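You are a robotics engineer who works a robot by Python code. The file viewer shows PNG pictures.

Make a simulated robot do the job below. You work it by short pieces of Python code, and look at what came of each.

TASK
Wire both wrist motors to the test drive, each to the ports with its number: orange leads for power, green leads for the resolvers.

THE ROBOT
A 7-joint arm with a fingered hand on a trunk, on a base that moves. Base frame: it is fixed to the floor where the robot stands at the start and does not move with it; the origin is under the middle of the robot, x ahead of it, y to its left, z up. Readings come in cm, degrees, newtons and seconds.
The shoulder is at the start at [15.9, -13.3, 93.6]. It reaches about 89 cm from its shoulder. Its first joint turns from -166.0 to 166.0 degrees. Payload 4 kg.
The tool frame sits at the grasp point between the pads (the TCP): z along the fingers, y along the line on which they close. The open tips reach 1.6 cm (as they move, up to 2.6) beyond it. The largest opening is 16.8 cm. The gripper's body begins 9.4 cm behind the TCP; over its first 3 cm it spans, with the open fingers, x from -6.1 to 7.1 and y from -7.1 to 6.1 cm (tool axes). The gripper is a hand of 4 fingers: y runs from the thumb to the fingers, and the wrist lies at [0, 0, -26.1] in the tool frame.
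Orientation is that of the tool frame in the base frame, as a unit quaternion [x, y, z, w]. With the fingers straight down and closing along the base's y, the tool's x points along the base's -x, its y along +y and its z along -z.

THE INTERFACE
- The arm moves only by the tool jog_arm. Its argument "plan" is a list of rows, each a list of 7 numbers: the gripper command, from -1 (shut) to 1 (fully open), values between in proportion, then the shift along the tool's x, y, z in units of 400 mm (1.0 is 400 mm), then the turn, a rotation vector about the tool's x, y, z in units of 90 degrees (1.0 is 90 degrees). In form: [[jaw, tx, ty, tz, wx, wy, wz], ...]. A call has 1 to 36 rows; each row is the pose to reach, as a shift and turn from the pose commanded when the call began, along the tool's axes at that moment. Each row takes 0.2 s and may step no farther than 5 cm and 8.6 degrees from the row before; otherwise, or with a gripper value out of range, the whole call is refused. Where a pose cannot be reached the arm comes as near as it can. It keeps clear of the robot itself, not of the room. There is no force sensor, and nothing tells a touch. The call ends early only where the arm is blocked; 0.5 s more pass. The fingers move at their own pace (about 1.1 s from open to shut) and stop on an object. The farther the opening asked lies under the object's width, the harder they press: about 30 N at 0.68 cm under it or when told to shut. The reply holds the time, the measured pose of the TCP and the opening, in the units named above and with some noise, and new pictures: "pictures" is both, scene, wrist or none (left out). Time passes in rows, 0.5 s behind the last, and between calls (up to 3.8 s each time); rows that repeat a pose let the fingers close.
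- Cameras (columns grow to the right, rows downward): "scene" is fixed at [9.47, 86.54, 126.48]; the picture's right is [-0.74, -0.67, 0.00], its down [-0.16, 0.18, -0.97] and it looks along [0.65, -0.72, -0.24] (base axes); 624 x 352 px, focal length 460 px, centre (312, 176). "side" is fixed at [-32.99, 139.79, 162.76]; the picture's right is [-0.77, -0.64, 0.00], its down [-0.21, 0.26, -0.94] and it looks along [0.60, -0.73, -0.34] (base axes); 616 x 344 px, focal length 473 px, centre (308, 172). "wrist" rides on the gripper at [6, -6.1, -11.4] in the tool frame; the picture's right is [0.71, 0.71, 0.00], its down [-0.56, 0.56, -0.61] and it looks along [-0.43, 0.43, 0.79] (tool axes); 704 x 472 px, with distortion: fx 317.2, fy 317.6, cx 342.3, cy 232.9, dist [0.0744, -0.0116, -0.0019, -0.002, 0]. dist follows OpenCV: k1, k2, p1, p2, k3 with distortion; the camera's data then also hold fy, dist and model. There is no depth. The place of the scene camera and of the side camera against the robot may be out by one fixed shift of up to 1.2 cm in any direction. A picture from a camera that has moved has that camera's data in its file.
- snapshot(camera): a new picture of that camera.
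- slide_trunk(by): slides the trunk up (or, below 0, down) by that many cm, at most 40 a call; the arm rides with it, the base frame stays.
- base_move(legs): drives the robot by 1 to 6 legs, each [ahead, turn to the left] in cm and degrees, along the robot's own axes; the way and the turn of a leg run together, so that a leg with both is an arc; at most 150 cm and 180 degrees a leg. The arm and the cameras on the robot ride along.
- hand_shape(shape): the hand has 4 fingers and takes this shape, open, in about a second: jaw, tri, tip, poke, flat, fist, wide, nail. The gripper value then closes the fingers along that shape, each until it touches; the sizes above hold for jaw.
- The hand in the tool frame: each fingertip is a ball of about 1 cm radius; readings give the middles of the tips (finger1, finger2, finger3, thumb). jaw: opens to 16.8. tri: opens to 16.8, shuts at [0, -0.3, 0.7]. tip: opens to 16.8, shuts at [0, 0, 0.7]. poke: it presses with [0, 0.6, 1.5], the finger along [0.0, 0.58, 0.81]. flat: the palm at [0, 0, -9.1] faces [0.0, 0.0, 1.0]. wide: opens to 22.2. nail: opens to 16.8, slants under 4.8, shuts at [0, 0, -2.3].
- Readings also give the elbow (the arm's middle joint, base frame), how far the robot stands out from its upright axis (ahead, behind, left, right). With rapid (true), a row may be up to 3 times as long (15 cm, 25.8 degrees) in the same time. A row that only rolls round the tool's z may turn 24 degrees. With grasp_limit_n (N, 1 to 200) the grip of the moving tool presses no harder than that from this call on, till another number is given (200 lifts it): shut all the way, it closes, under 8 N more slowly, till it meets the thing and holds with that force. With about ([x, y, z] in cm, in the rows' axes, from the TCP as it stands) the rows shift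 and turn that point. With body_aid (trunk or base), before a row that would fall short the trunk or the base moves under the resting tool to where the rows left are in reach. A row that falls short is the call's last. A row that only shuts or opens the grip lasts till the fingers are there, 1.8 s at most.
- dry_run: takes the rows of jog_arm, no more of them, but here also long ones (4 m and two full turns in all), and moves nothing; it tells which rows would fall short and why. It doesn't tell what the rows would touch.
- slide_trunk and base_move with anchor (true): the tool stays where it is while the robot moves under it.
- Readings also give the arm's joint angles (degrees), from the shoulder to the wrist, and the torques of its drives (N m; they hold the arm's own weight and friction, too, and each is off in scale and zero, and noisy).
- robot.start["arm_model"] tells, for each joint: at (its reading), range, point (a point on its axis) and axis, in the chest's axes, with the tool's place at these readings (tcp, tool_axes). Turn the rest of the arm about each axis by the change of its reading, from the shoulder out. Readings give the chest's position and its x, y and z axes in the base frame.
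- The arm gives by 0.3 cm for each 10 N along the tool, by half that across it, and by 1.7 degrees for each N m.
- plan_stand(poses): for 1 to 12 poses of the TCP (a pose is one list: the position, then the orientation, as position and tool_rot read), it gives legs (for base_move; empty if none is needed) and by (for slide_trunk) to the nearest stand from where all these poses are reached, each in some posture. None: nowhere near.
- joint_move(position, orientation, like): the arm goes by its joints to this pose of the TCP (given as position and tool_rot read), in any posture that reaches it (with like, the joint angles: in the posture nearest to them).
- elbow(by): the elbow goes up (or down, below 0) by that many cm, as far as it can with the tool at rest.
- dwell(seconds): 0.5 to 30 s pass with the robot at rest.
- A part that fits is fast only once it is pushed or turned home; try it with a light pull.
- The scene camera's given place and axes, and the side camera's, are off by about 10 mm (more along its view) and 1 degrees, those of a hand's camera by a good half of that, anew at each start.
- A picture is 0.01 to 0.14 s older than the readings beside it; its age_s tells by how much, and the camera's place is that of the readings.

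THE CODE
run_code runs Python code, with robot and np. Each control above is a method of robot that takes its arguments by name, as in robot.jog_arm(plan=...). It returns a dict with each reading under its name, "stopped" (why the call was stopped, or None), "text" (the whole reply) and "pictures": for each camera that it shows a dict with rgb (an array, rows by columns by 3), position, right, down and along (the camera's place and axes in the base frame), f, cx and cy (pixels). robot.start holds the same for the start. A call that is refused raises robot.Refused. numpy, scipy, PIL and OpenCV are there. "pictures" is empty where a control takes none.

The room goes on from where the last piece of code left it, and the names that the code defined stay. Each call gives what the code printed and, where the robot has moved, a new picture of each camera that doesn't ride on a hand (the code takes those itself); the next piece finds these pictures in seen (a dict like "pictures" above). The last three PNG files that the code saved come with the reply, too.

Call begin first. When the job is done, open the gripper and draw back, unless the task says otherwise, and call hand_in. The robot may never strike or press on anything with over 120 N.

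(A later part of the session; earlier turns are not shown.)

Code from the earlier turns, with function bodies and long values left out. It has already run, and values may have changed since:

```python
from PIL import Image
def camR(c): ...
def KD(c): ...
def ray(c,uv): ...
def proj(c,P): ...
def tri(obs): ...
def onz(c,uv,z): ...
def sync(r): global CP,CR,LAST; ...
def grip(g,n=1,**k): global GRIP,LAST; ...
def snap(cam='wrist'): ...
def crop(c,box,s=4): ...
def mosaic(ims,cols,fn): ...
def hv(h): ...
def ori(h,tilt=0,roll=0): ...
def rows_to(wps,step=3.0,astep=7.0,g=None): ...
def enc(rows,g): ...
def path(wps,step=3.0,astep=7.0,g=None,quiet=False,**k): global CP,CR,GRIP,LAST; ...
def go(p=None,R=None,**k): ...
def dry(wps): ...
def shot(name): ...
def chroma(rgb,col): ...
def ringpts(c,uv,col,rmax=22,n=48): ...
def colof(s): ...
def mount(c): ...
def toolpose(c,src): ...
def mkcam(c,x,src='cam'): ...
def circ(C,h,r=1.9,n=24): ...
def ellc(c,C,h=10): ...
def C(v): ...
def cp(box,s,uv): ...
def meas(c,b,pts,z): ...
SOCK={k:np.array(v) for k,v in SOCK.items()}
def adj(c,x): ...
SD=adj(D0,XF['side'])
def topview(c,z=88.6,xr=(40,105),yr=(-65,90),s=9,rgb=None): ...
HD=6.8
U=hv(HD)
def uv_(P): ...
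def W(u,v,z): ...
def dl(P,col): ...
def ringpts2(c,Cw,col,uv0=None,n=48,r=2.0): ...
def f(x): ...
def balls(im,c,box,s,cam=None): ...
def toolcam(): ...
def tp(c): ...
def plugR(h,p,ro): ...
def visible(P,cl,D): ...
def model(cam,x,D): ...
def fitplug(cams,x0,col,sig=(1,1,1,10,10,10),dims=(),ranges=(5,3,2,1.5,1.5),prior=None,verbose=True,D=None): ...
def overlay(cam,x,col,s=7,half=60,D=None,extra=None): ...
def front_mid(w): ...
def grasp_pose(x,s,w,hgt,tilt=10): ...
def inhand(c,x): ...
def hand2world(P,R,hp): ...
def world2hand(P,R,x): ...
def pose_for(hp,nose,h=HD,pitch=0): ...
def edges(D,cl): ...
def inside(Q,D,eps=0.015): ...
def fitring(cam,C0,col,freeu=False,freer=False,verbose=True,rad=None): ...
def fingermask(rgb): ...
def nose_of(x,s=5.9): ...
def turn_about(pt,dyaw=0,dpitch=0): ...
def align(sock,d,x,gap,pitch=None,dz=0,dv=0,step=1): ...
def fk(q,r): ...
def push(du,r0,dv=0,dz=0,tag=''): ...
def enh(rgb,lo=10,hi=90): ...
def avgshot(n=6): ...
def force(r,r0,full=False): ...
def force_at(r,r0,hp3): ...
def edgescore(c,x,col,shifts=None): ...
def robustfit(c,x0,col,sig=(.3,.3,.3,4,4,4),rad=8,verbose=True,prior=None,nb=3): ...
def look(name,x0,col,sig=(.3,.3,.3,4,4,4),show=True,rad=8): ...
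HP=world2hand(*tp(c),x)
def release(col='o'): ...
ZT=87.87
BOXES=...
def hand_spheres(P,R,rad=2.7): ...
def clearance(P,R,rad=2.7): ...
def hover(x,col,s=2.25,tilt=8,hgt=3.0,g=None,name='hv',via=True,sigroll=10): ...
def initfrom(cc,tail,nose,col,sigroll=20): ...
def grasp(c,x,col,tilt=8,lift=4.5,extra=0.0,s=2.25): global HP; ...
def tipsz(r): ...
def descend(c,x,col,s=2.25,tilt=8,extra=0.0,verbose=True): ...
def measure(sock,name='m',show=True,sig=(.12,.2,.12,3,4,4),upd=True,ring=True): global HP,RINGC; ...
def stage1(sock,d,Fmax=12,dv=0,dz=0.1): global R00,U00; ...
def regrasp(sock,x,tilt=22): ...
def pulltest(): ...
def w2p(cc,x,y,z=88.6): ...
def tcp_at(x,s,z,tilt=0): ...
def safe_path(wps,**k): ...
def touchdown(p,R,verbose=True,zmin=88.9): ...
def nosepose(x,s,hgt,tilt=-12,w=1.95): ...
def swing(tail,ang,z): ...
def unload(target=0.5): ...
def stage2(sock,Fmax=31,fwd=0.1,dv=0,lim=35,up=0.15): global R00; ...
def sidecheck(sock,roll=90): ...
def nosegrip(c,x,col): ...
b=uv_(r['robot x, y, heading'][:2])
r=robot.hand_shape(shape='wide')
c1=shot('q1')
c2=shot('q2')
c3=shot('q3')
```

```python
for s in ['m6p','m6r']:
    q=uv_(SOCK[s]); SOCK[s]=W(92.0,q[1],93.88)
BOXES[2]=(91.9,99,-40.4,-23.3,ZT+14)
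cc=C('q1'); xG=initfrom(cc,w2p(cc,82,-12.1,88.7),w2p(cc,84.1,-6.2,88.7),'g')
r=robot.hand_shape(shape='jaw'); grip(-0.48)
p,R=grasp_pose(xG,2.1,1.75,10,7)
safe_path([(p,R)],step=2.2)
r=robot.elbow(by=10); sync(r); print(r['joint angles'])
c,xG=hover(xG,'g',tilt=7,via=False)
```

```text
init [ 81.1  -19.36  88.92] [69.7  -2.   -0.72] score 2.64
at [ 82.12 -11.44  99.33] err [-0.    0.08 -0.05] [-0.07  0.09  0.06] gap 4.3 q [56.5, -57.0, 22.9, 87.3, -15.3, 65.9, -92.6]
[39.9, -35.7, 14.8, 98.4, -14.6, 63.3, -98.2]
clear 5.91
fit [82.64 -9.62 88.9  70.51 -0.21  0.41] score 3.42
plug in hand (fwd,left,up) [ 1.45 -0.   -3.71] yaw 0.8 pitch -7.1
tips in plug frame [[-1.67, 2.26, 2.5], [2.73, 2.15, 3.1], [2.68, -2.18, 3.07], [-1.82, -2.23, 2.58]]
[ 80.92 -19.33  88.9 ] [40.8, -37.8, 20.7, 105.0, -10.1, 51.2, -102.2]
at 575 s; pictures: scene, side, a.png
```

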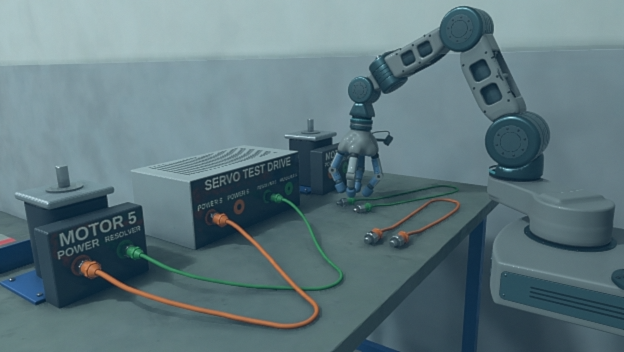

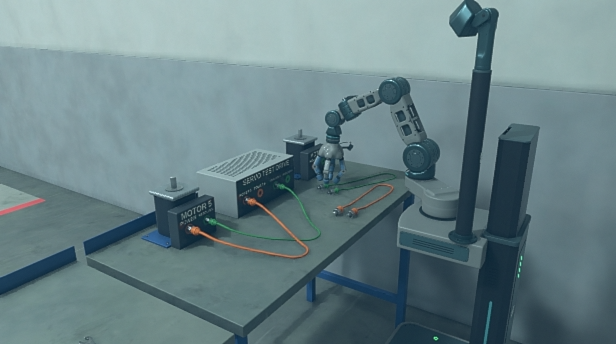

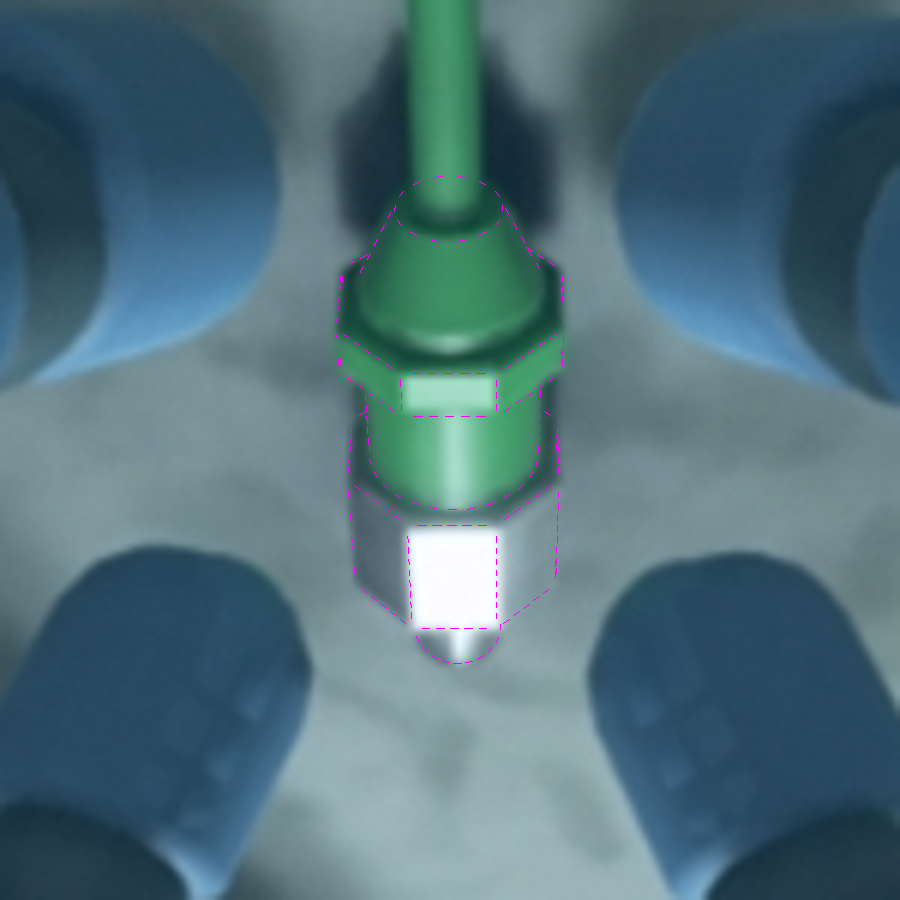

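```python
c,x=grasp(c,xG,'g',tilt=7,lift=4.5,s=2.1)
Image.open('a.png').resize((1200,600)).save('b.png')
p,R=pose_for(HP,SOCK['m6r']-U*3.2,pitch=4); print(uv_(p),uv_(CP),clearance(p+U*3.9,R,2.45))
safe_path([(W(82.5,-28,94.7),ori(40,7)),(p,R)],step=1,astep=4)
d,x,c=measure('m6r'); im1=c['im']
Cc=fitring(C(c),SOCK['m6r'],'g',freeu=True)
crop(snap('scene'),(300,130,520,260),7).save('c.png')
```

```text
F [ 0.16  0.1  -0.41] tips z [89.49 90.08 90.01 89.53]
F [ 0.17  0.1  -0.78] tips z [89.35 89.94 89.87 89.39]
F [ 0.16  0.05 -0.41] tips z [89.2  89.79 89.72 89.24]
F [-0.47 -0.05 -0.1 ] tips z [89.23 89.82 89.75 89.31]
F [ 0.58  0.42 -2.54] tips z [89.22 89.8  89.74 89.31]
fit [82.68 -9.65 88.88 70.54 -0.2   0.44] score 3.56
plug in hand (fwd,left,up) [ 1.81 -0.09 -1.35] yaw 0.1 pitch -7.0
tips in plug frame [[-1.77, 2.28, 0.11], [2.63, 2.23, 0.7], [2.63, -2.1, 0.68], [-1.77, -2.03, 0.23]]
1.52 [[1.37, 0.03, 0.55], [0.1, 2.1, 0.65], [-2.02, -0.01, 0.64], [0.01, -1.41, 0.56]]
fit [82.59 -9.7  93.29 70.05  0.24 -1.35] score 1.85
plug in hand (fwd,left,up) [ 1.81  0.02 -1.37] yaw -0.4 pitch -6.7
tips in plug frame [[-0.54, 0.94, 0.52], [1.82, 1.51, 0.7], [1.84, -1.48, 0.65], [-0.58, -1.04, 0.45]]
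before [ 1.81 -0.09 -1.35  0.07 -7.04  0.45] after [ 1.81  0.02 -1.37 -0.38 -6.68 -1.36]
[ 83.18 -35.89  94.64] [ 80.21 -21.16  94.35] 0.38
at [ 86.78 -25.96  94.71] err [-0.06 -0.17  0.07] [-0.15  0.24 -0.04] gap 1.52 q [41.3, -21.7, 21.6, 98.9, -5.3, 49.4, -60.0]
ring dv,dz,du,dr [ 0.09 -0.15  0.   -0.  ] n 63 rms 0.006
nose-ring u,v,z [-3.27  0.05  0.13] yaw 0.6 pitch 4.7 | hp [ 1.77 -0.02 -1.35  0.27 -5.72 -3.66] tool-cmd [-0.02  0.15 -0.07]
ring dv,dz,du,dr [ 0.09 -0.17  0.03 -0.  ] n 63 rms 0.006
at 589 s; pictures: scene, side, b.png, a.png, c.png
```

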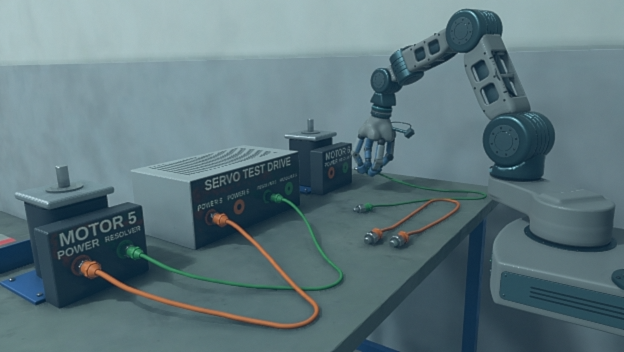

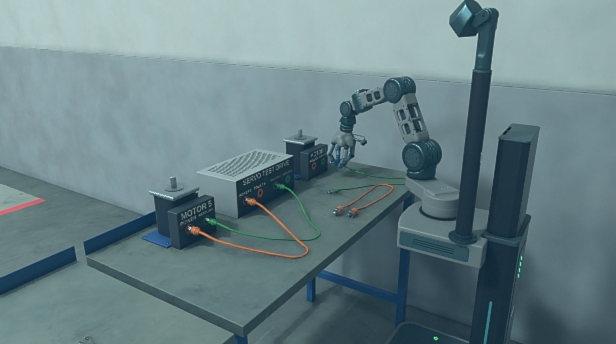

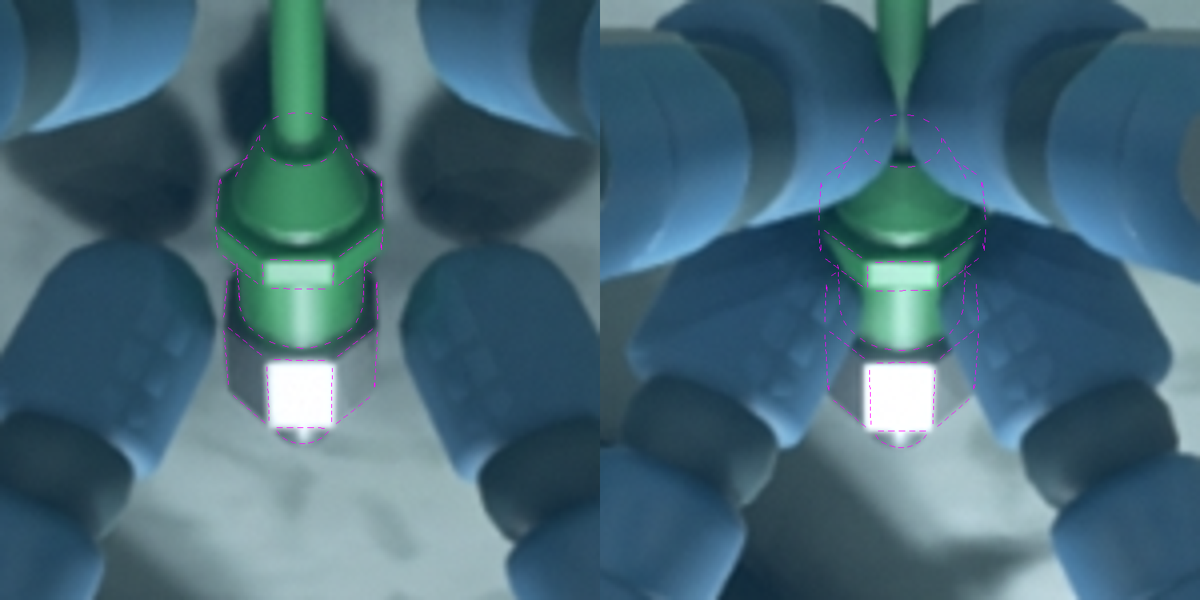

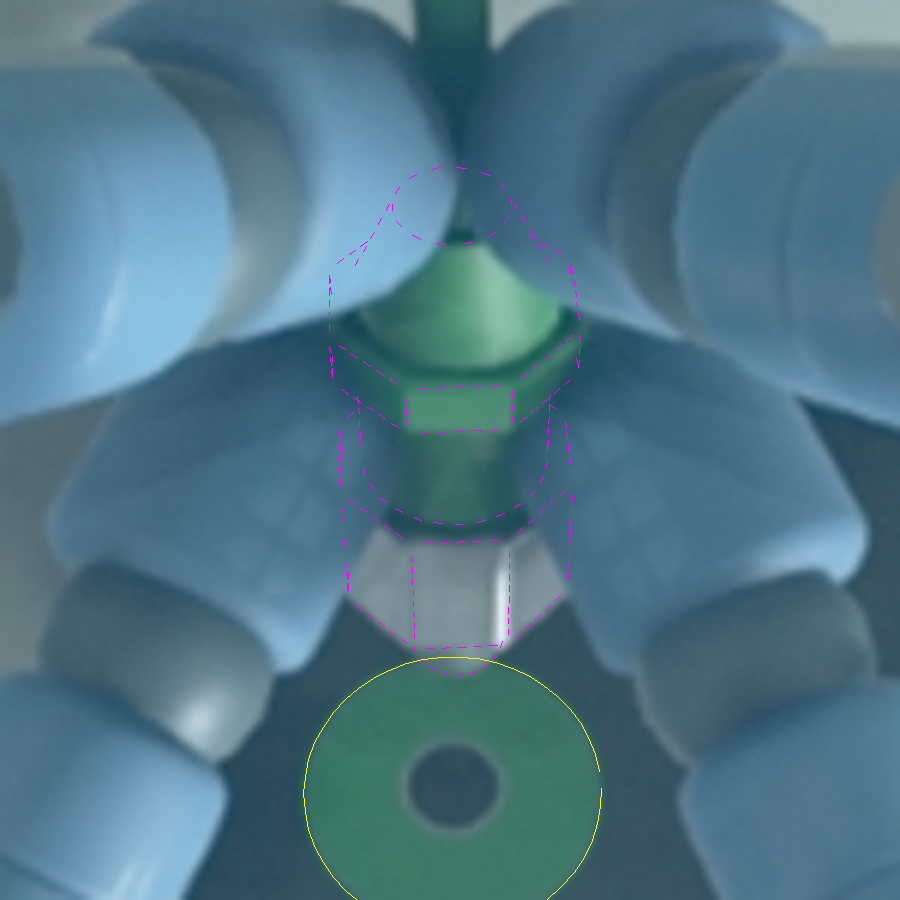

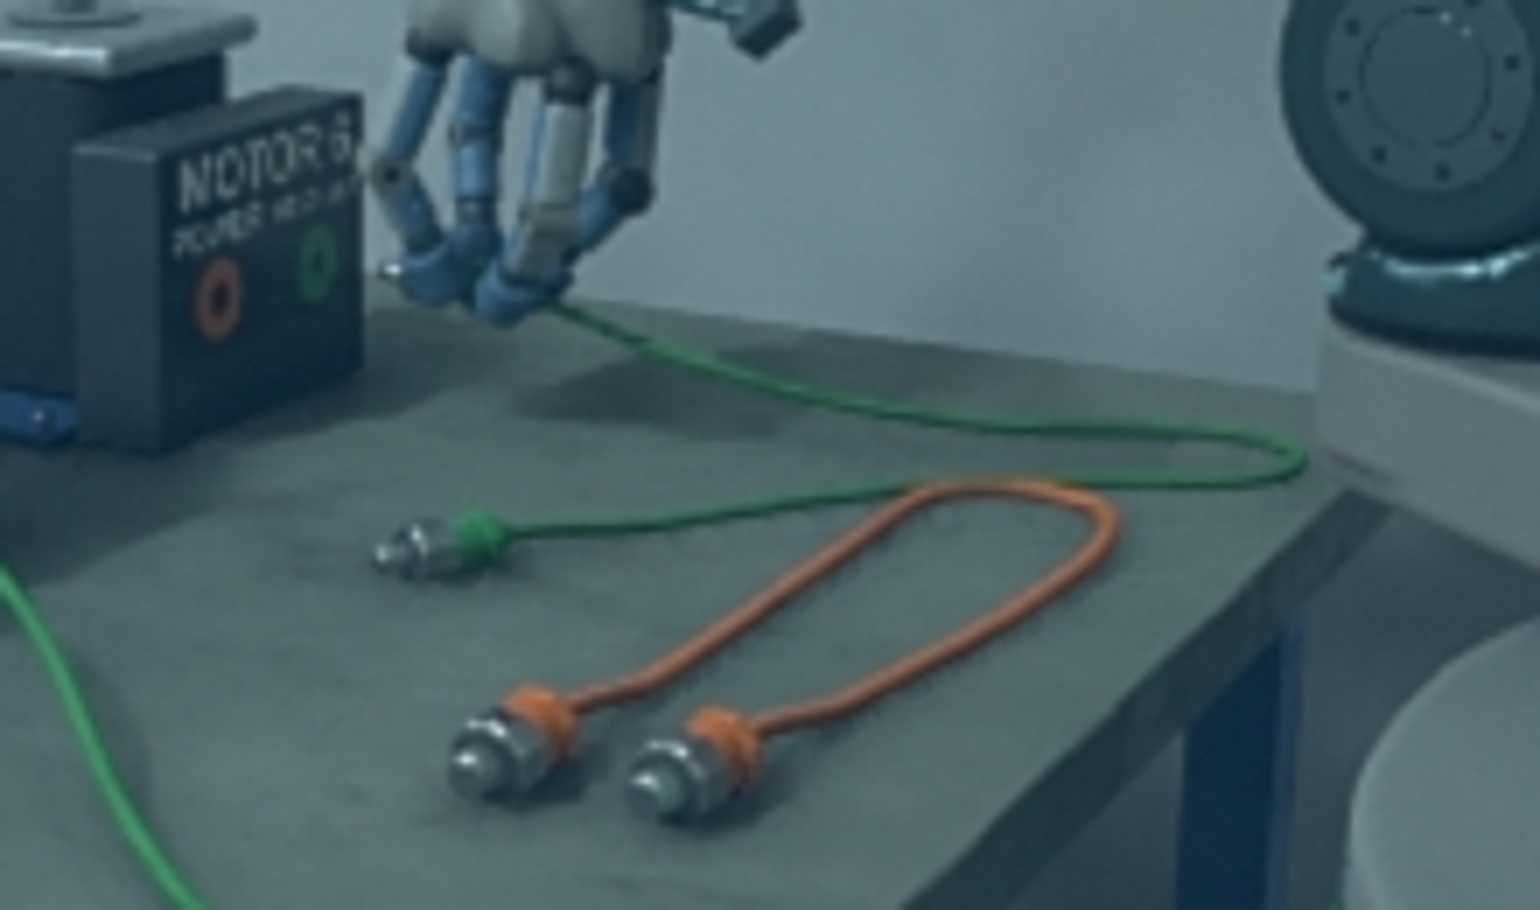

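```python
align('m6r',d,x,1.2,pitch=4,dz=0.08); d,x,c=measure('m6r')
```

```text
ring dv,dz,du,dr [ 0.05 -0.07 -0.    0.  ] n 13 rms 0.006
nose-ring u,v,z [-1.31  0.    0.11] yaw -1.0 pitch 5.2 | hp [ 1.76  0.01 -1.36 -0.85 -4.63  0.15] tool-cmd [-0.12  0.15 -0.02]
at 590 s; pictures: scene, side, a.png
```

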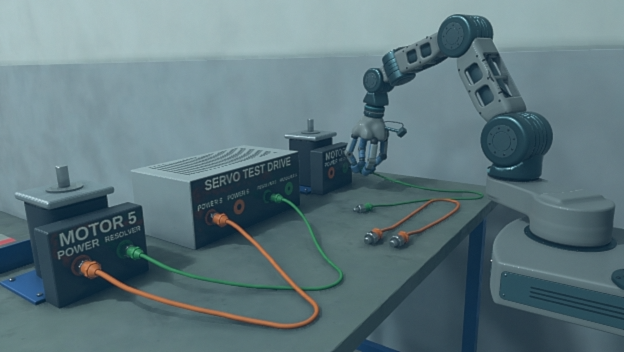

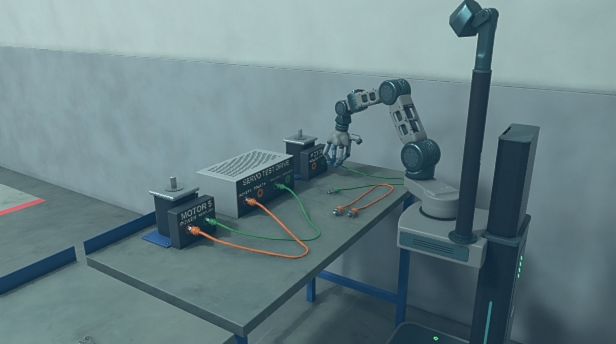

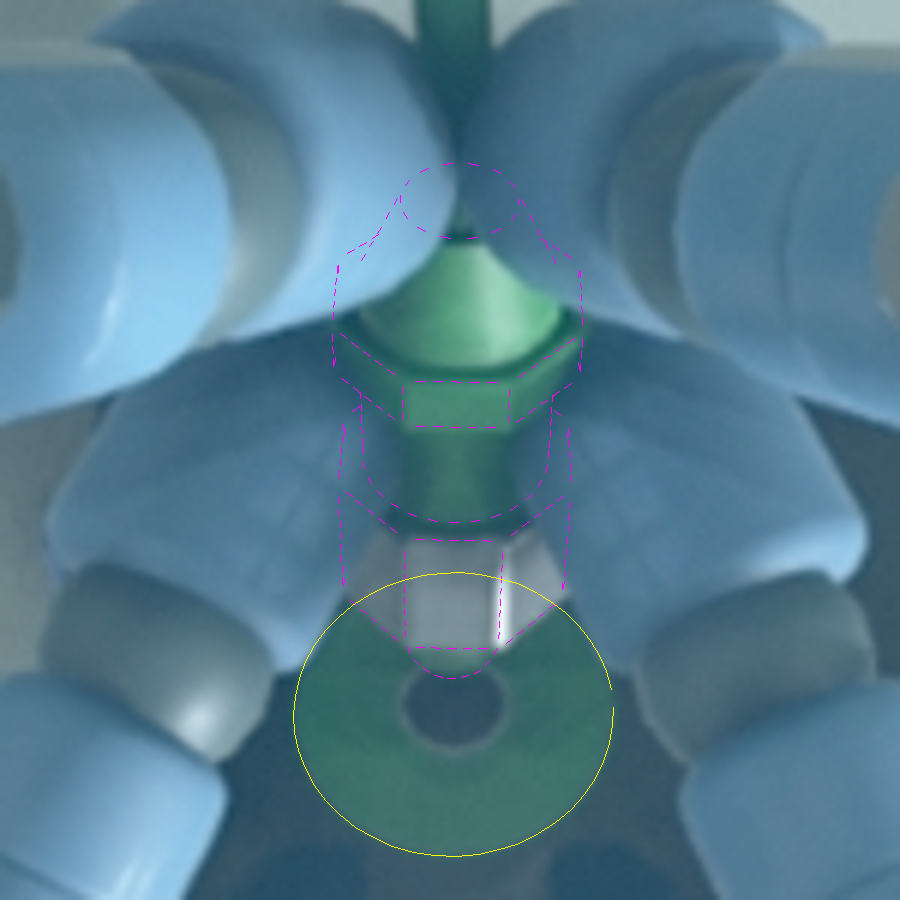

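```python
r=stage1('m6r',d,Fmax=11,dz=0.1)
d,x,c=measure('m6r',ring=False,upd=False)
```

```text
cmd u 86.27 lag [-0.25 -0.12  0.16] F [-0.9  -0.1   0.47] tips [1.37 2.1  2.02 1.41]
 cmd u 86.44 lag [-0.24 -0.13 -0.01] F [-0.12  0.42  0.16] tips [1.37 2.1  2.02 1.41]
      depth -0.12
 cmd u 86.61 lag [-0.02 -0.18 -0.07] F [ 0.47  0.3  -0.01] tips [1.37 2.1  2.02 1.41]
      depth 0.27
 cmd u 86.78 lag [-0.07 -0.22  0.04] F [ 2.06 -0.47  0.1 ] tips [1.37 2.04 2.02 1.41]
      depth 0.39
 cmd u 86.95 lag [-0.16  0.03  0.07] F [ 3.56 -0.69 -0.37] tips [1.37 2.04 2.02 1.41]
      depth 0.46
 cmd u 87.12 lag [-0.22 -0.14 -0.06] F [ 6.9  -1.3  -0.93] tips [1.37 2.04 2.02 1.41]
      depth 0.57
 cmd u 87.29 lag [-0.28 -0.09  0.01] F [ 6.64 -1.04 -1.09] tips [1.37 2.04 2.02 1.41]
      depth 0.69
 cmd u 87.46 lag [-0.42 -0.1   0.02] F [ 8.37 -1.34 -1.49] tips [1.37 2.04 2.02 1.41]
      depth 0.72
 cmd u 87.63 lag [-0.42  0.03 -0.08] F [11.14 -1.32 -2.64] tips [1.37 2.04 2.02 1.41]
      depth 0.89
nose-ring u,v,z [0.77 0.13 0.1 ] yaw -0.5 pitch 5.2 | hp [ 1.74  0.01 -1.37 -0.46 -4.23 -1.15] tool-cmd [-0.39  0.18  0.07]
at 596 s; pictures: scene, side, a.png
```

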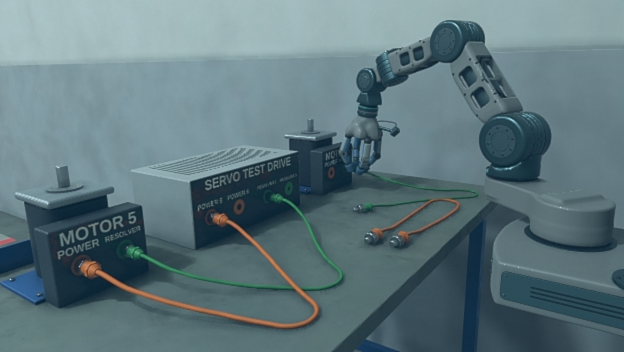

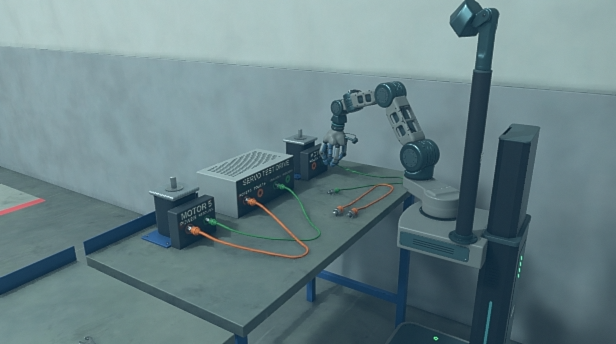

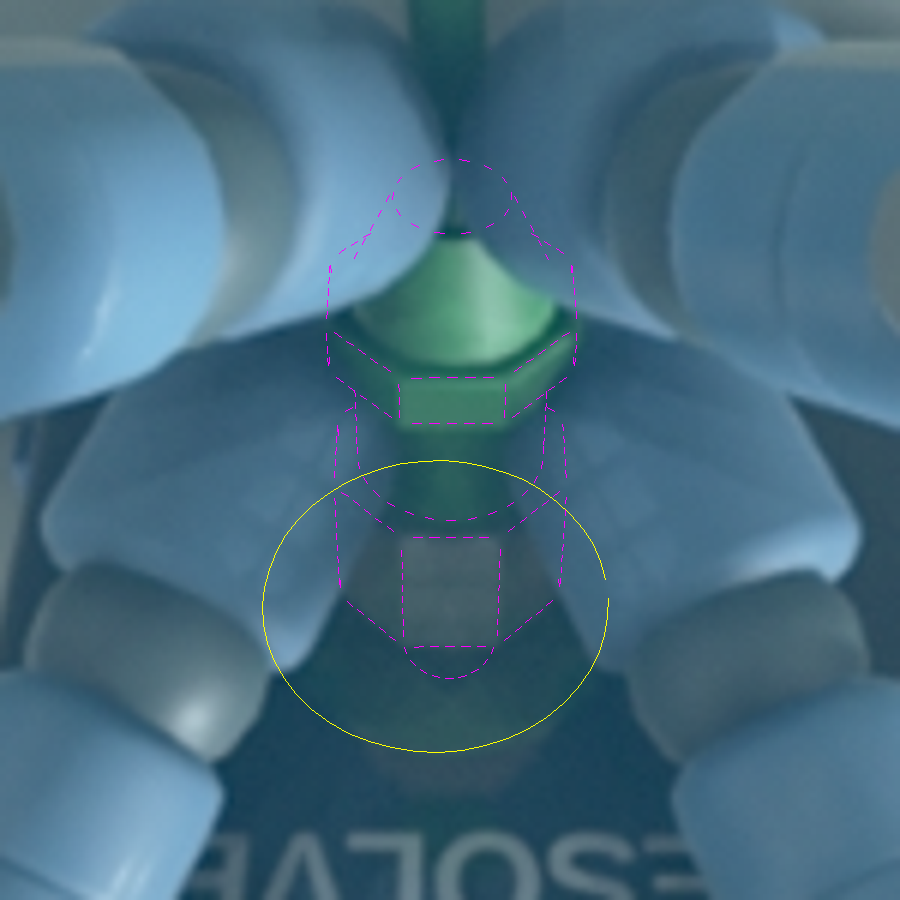

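```python
c,x=regrasp('m6r',x)
print(world2hand(*tp(c),x))
```

```text
cmd u 87.24 lag [-0.05  0.05 -0.07] F [ 2.41 -0.19 -0.13] tips [1.37 2.04 2.02 1.41]
 cmd u 87.17 lag [ 0.02  0.05 -0.07] F [ 1.8   0.   -0.12] tips [1.37 2.04 2.02 1.41]
fit [ 92.33 -24.97  93.71   6.71   4.19  -0.71] score 2.34
plug in hand (fwd,left,up) [ 1.76  0.   -1.22] yaw 0.0 pitch -5.6
tips in plug frame [[-1.84, 2.32, 0.13], [2.84, 2.28, 0.64], [2.81, -2.29, 0.53], [-1.82, -2.35, 0.1]]
after release [0.32 0.11 0.09]
clear 1.26 0.89
fit [ 92.34 -25.    93.72   6.99   4.19  -2.03] score 2.61
plug in hand (fwd,left,up) [ 2.21  0.01 -1.87] yaw 0.3 pitch -17.6
tips in plug frame [[-2.38, 2.34, -0.21], [2.09, 2.24, 1.25], [2.06, -2.32, 1.06], [-2.39, -2.33, -0.32]]
[0.32 0.1  0.1 ]
fit [ 92.48 -25.02  93.76   6.73   4.59  -3.1 ] score 2.42
plug in hand (fwd,left,up) [ 1.74  0.04 -0.89] yaw 0.0 pitch -17.2
tips in plug frame [[-1.65, 2.33, -0.93], [2.83, 2.22, 0.5], [2.81, -2.34, 0.22], [-1.64, -2.34, -1.13]]
[0.46 0.05 0.17]
[  1.74   0.04  -0.89   0.05 -17.18  -2.77]
at 602 s; pictures: scene, side, a.png
```

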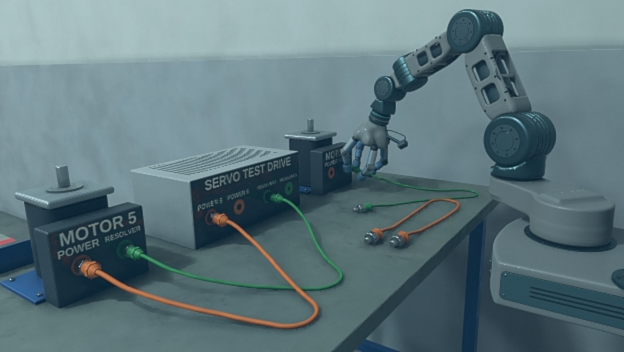

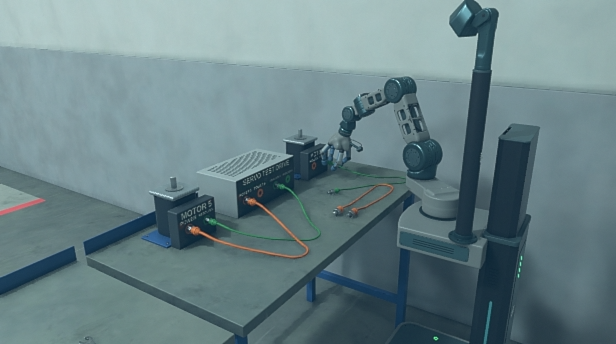

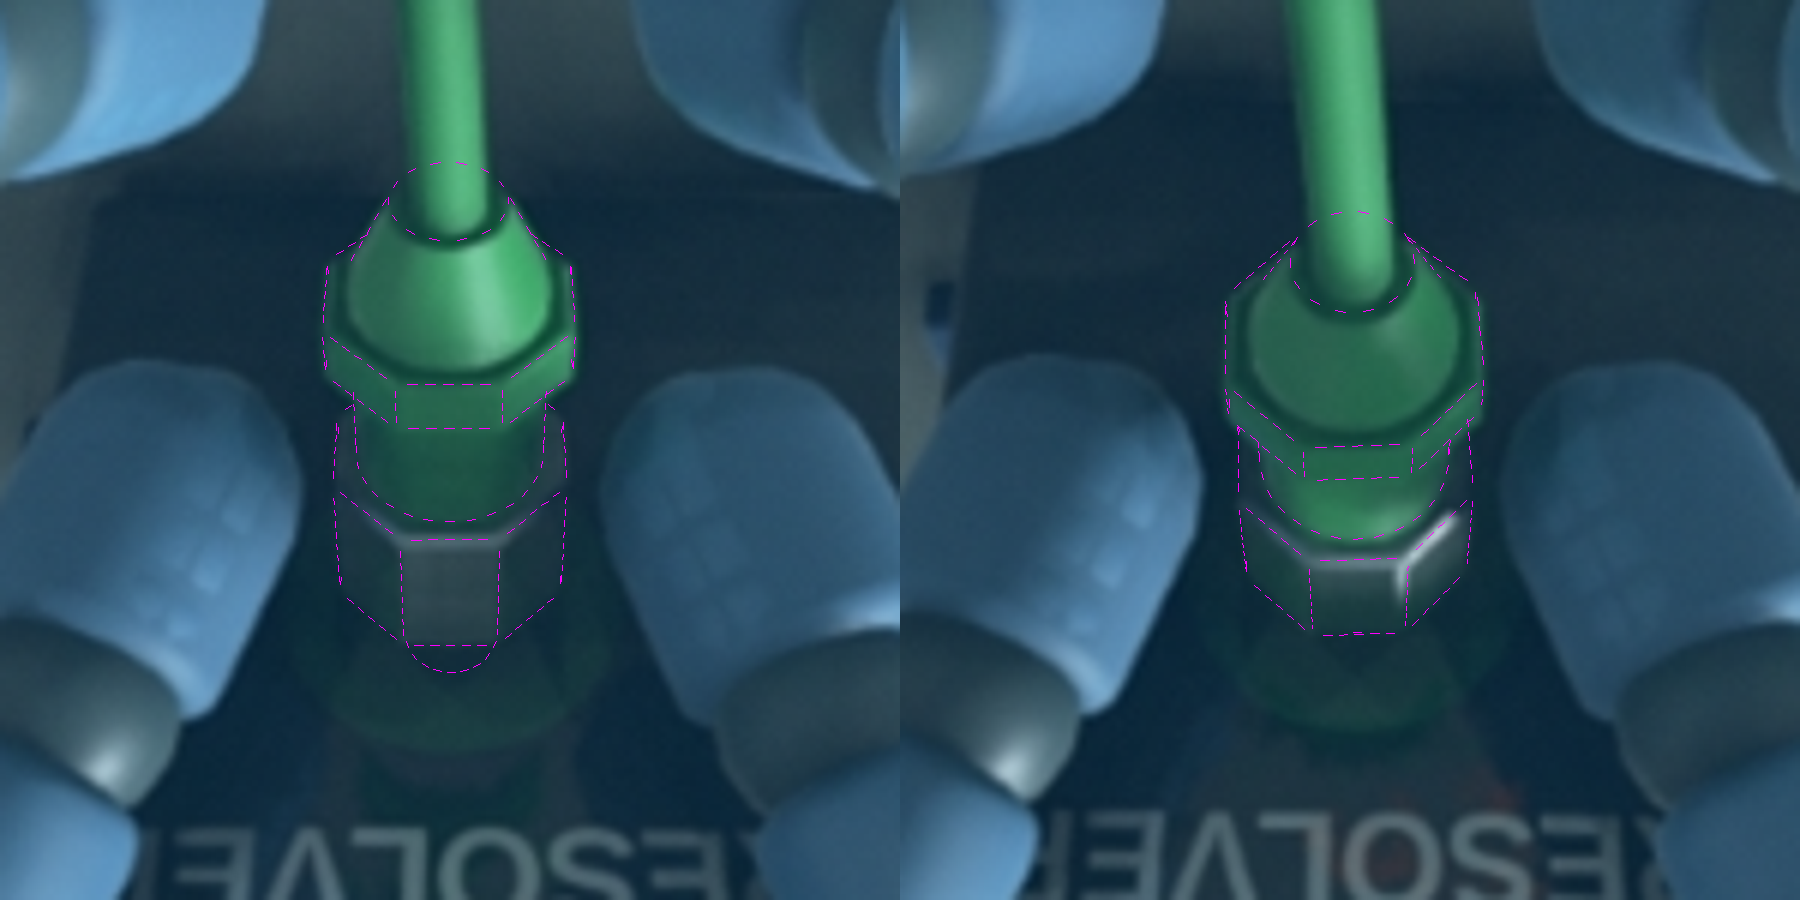

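```python
r=stage2('m6r',fwd=0.05,dv=0.03,up=0.1,Fmax=29)
```

```text
2.81 [[2.2, -0.04, 0.61], [-0.06, 2.47, 0.7], [-2.43, 0.0, 0.74], [-0.04, -2.33, 0.65]] [-0.42  0.34 -0.25]
 cmd u 87.25 lag [-0.18 -0.17 -0.05] F [ 3.21  0.1  -0.7 ] tips [2.2  2.36 2.25 2.33]
2.43 [[1.3, 0.02, 0.28], [-0.02, 1.96, 0.63], [-2.14, 0.02, 0.55], [-0.04, -1.35, 0.36]] [-0.04  0.68 -1.46]
 cmd u 87.45 lag [-0.3  -0.1   0.22] F [ 5.92 -0.12 -3.11] tips [1.3  1.96 2.14 1.35]
      moved 0.22
 cmd u 87.65 lag [-0.46 -0.1   0.18] F [ 9.69 -0.58 -4.55] tips [1.3  1.96 2.14 1.35]
      moved 0.26
 cmd u 87.85 lag [-0.52  0.    0.11] F [12.32 -1.05 -4.7 ] tips [1.3  1.96 2.14 1.35]
      moved 0.39
 cmd u 88.05 lag [-0.67  0.02  0.11] F [15.02 -1.09 -5.52] tips [1.3  1.96 2.14 1.35]
      moved 0.44
 cmd u 88.25 lag [-0.82 -0.1   0.24] F [19.57 -1.53 -6.46] tips [1.3  1.96 2.14 1.35]
      moved 0.49
 cmd u 88.45 lag [-0.59 -0.11  0.18] F [14.79 -1.27 -5.41] tips [1.3  1.96 2.14 1.35]
      moved 0.92
 cmd u 88.65 lag [-0.76 -0.1   0.17] F [20.4  -1.71 -6.2 ] tips [1.3  1.96 2.14 1.35]
      moved 0.95
 cmd u 88.85 lag [-0.95 -0.09  0.17] F [25.63 -2.45 -7.28] tips [1.3  1.96 2.12 1.35]
      moved 0.96
 cmd u 89.05 lag [-1.08 -0.03  0.14] F [31.49 -3.3  -9.01] tips [1.3  1.96 1.96 1.35]
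      moved 1.03
at 610 s; pictures: scene, side
```

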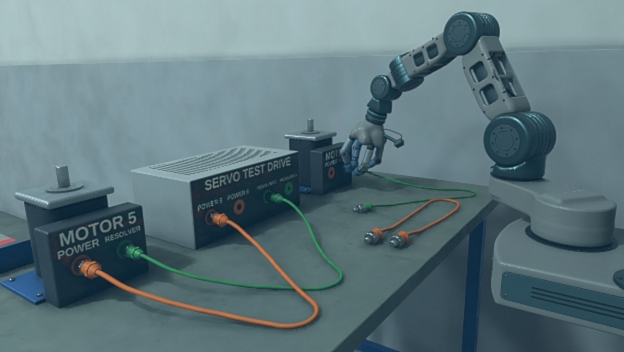

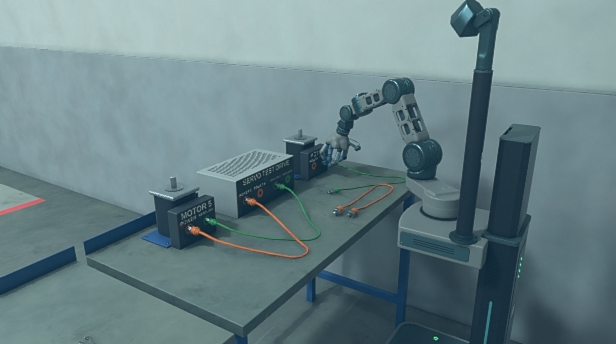

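```python
pulltest(); release('g'); sidecheck('m6r')
```

```text
cmd u 87.90 lag [ 0.02 -0.03  0.13] F [ 0.27  0.69 -1.39] tips [1.3  1.96 2.11 1.35]
 cmd u 87.70 lag [ 0.15 -0.08  0.18] F [-5.94  1.63  0.36] tips [1.3  1.96 2.11 1.35]
 cmd u 87.55 lag [ 0.28 -0.08  0.19] F [-12.89   2.15   2.05] tips [1.3  1.96 2.11 1.35]
pull moved -0.09
 cmd u 87.90 lag [-0.06 -0.09  0.19] F [-2.82  0.72 -0.68] tips [1.3  1.96 2.11 1.35]
clear 2.5
fit [ 93.21 -24.92  93.99   8.33   3.15  -0.27] score 2.68
plug in hand (fwd,left,up) [ 2.09  3.51 -7.74] yaw 91.6 pitch -11.5
tips in plug frame [[1.44, 5.96, 6.95], [1.21, -1.77, 7.02], [-6.45, -1.63, 5.41], [-6.26, 6.19, 5.47]]
SEAT m6r [1.2  0.16 0.31] [ 8.33  3.15 -0.27]
at 620 s; pictures: scene, side, a.png
```

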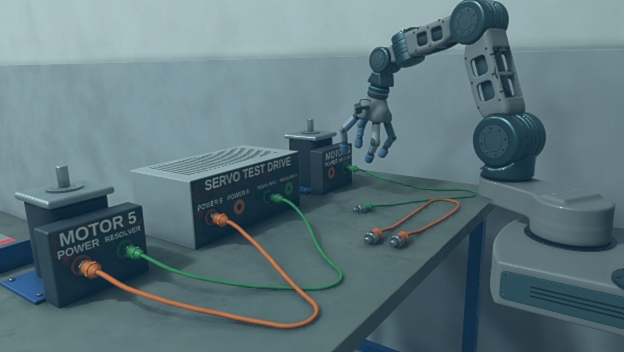

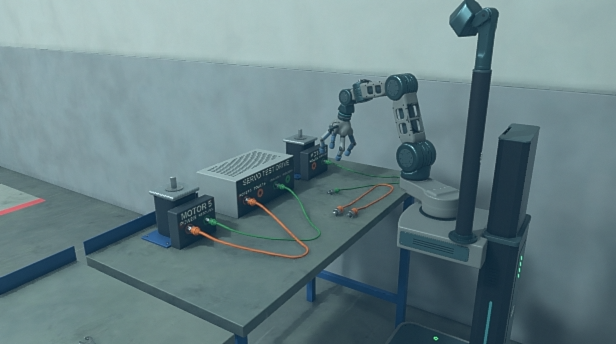

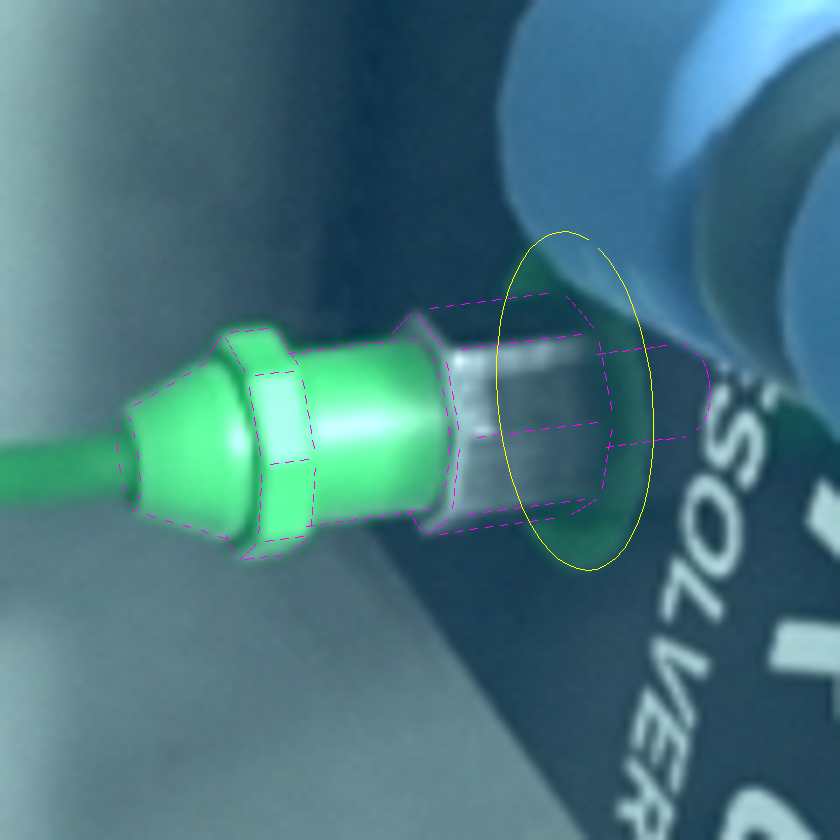

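```python
safe_path([(W(80,-30,106),ori(HD,10,45)),(W(74,-18,112),ori(HD,0,0))],step=2.2,quiet=True)
r=robot.hand_shape(shape='wide'); GRIP=1.0
c=shot('sv'); cc=C(c)
Image.fromarray(c['rgb']).resize((1408,944)).save('a.png')
print(LAST['joint angles'])
```

```text
[27.8, -31.5, -2.7, 93.9, -1.0, 88.9, -39.8]
at 625 s; pictures: scene, side, a.png
```

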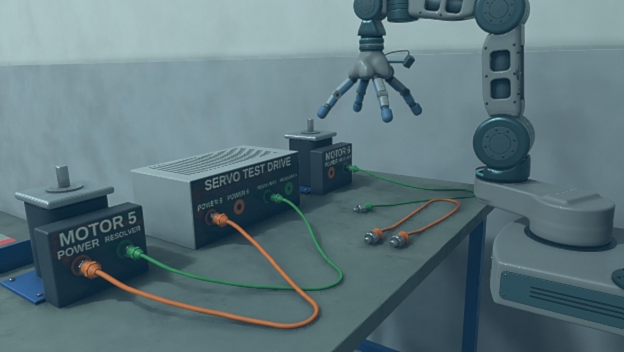

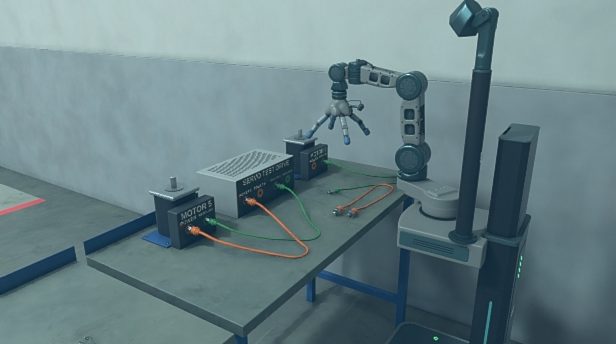

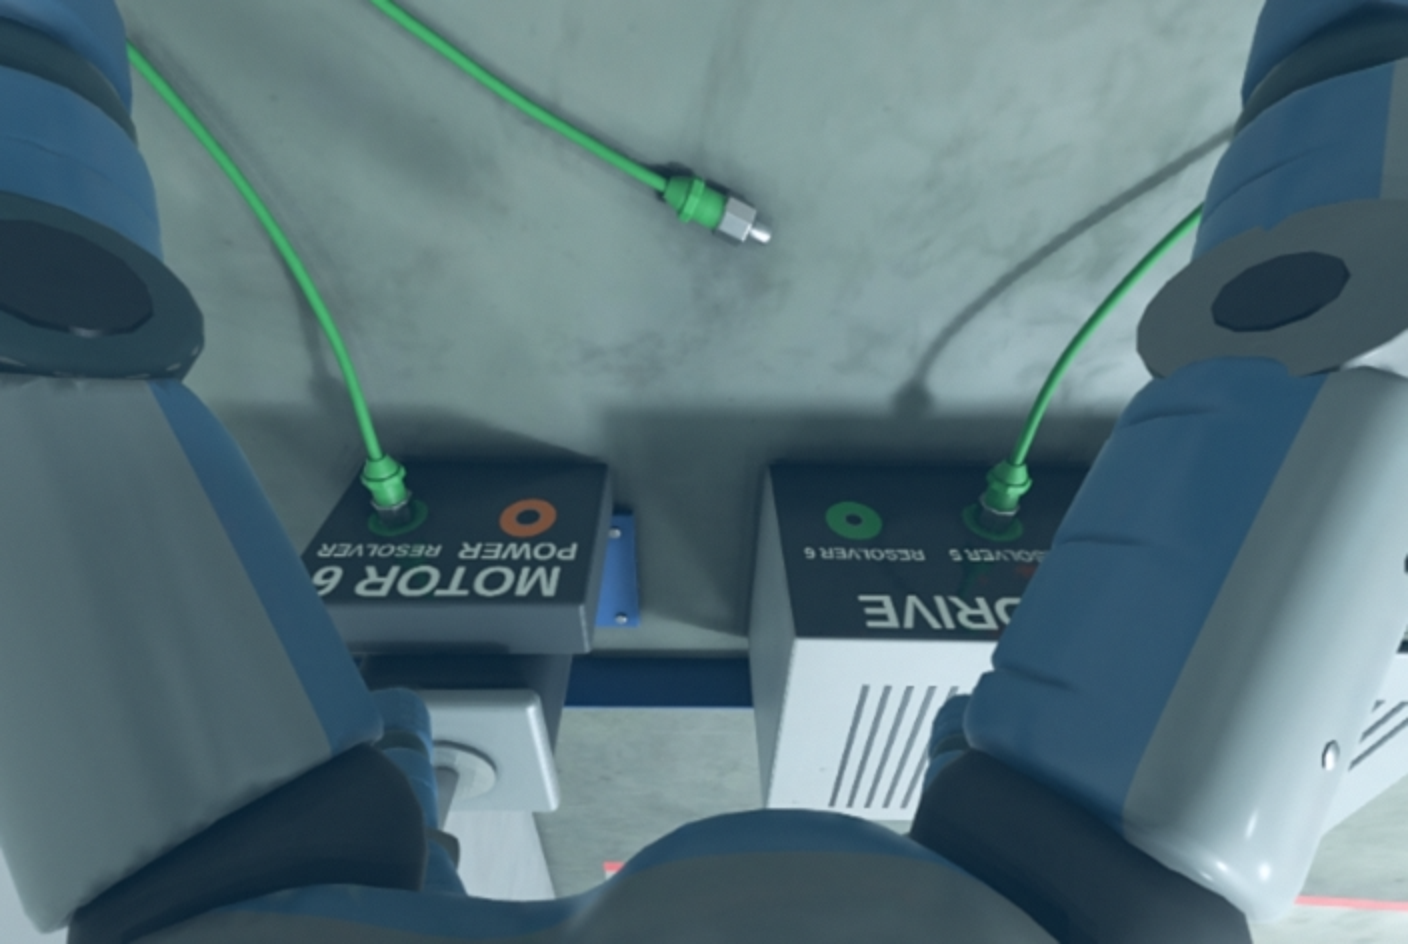

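```python
xg=initfrom(cc,(666/2,186/2),(770/2,236/2),'g')
safe_path([(W(72,-16,114),ori(HD-100,0,0))],step=2.2,quiet=True)
c1=shot('sv1'); 
t1=topview(C(c1),88.3,(40,100),(-55,30),12)
t1.save('a.png')
Image.fromarray(c1['rgb']).resize((1408,944)).save('b.png')
print(LAST['joint angles'])
```

```text
init [ 74.44 -16.76  89.18] [71.64 -1.86 -0.28] score 2.97
[11.7, -11.8, -10.0, 97.4, 2.7, 92.6, 53.0]
at 629 s; pictures: scene, side, a.png, b.png
```

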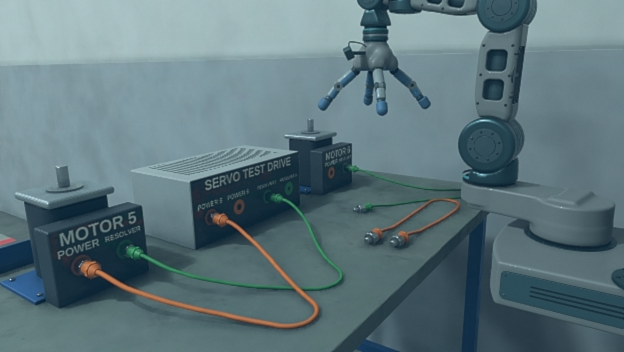

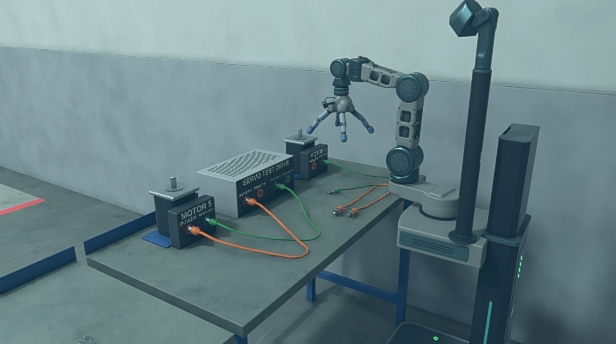

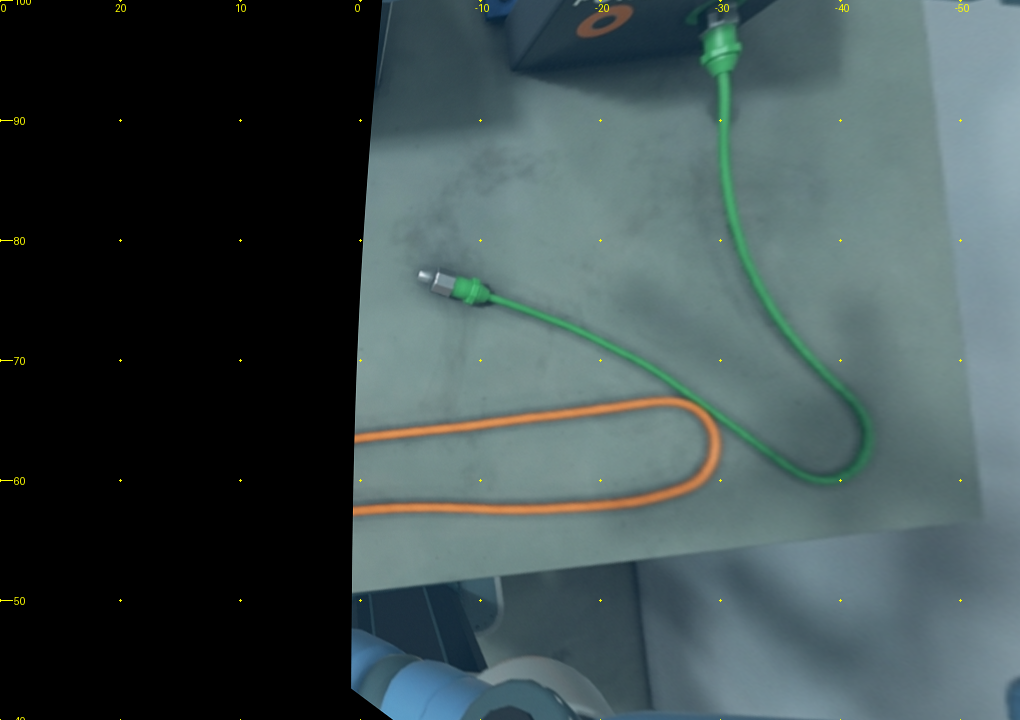

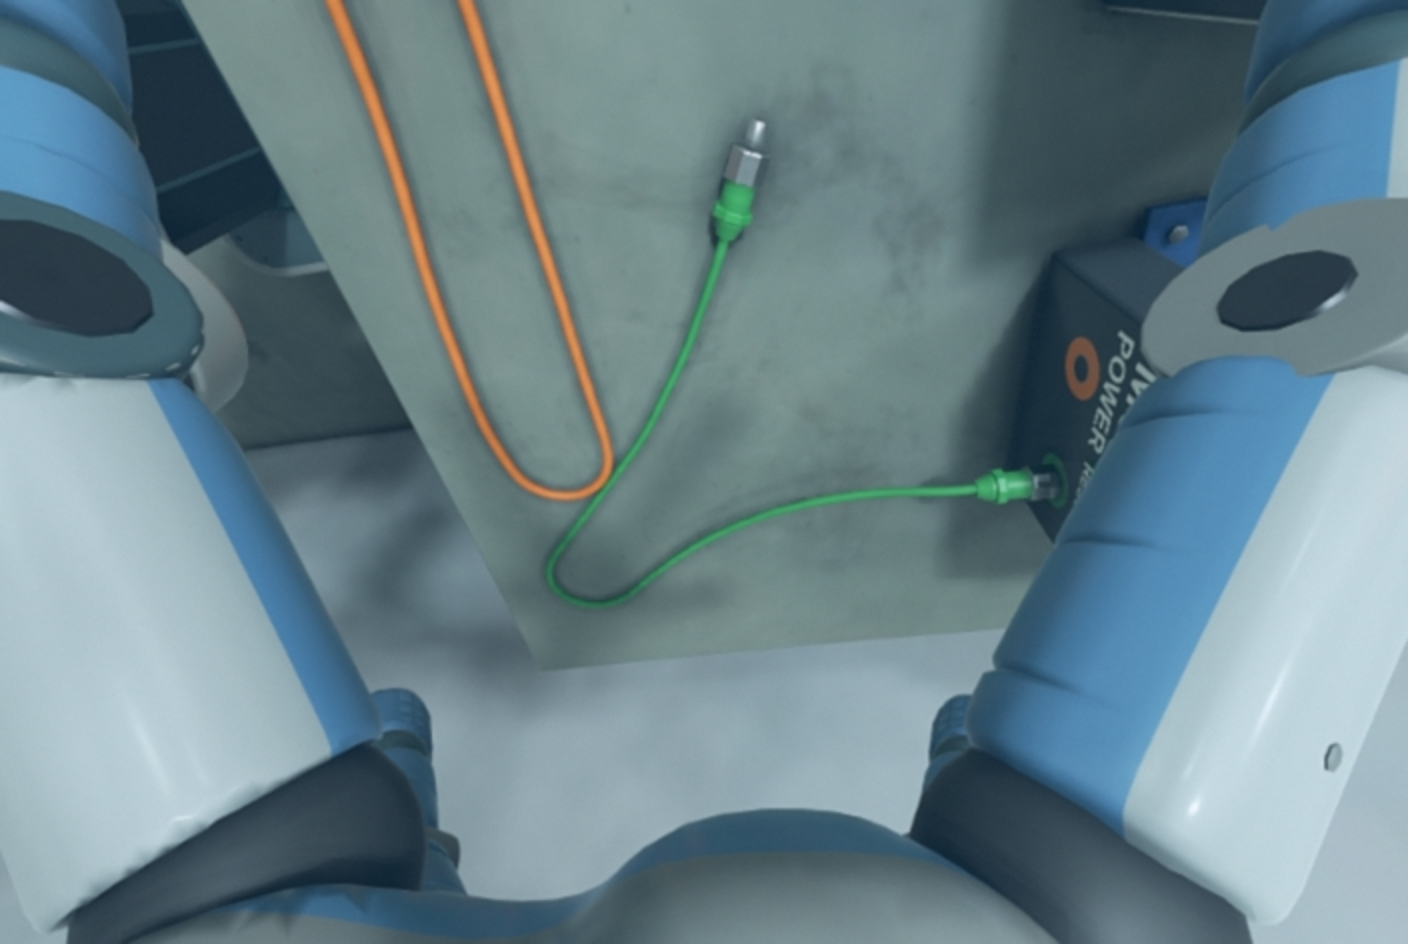

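```python
r=robot.base_move(legs=[[-12,0]]); sync(r); print(r['text'])
safe_path([(W(64,-8,112),ori(HD,0,0)),(W(61,-6,106),ori(92,0,0))],step=2.2,quiet=True)
c=shot('sv2'); cc=C(c)
Image.fromarray(c['rgb']).resize((1408,944)).save('a.png')
print(LAST['joint angles'])
```

```text
t: 630.2
position: [61.34, -8.96, 114.12]
tool_rot: [0.933, 0.36, 0.001, -0.001]
finger_gap: 22.02
shape: wide
fingertips: [[12.13, 0.0, -1.26], [-0.04, 12.19, -1.14], [-12.08, -0.05, -1.12], [0.0, -11.92, -0.98]]
joint angles: [11.7, -11.9, -10.0, 97.4, 2.7, 92.6, 52.8]
joint torques: [-0.01, 0.85, -4.47, -5.25, 0.09, -0.1, -0.07]
elbow: [33.22, -12.36, 135.28]
trunk travel left (down, up): [-57.2, 1.8]
robot x, y, heading: [11.95, -12.16, 7.4]
stands out: [61.3, 26.3, 26.7, 26.7]
chest position: [11.61, -11.97, 108.69]
chest axes: [[0.9915, 0.1298, 0.0004], [-0.1298, 0.9915, 0.0], [-0.0004, 0.0, 1.0]]
[27.8, -53.2, 2.5, 100.5, 0.1, 76.9, -104.3]
at 637 s; pictures: scene, side, a.png
```

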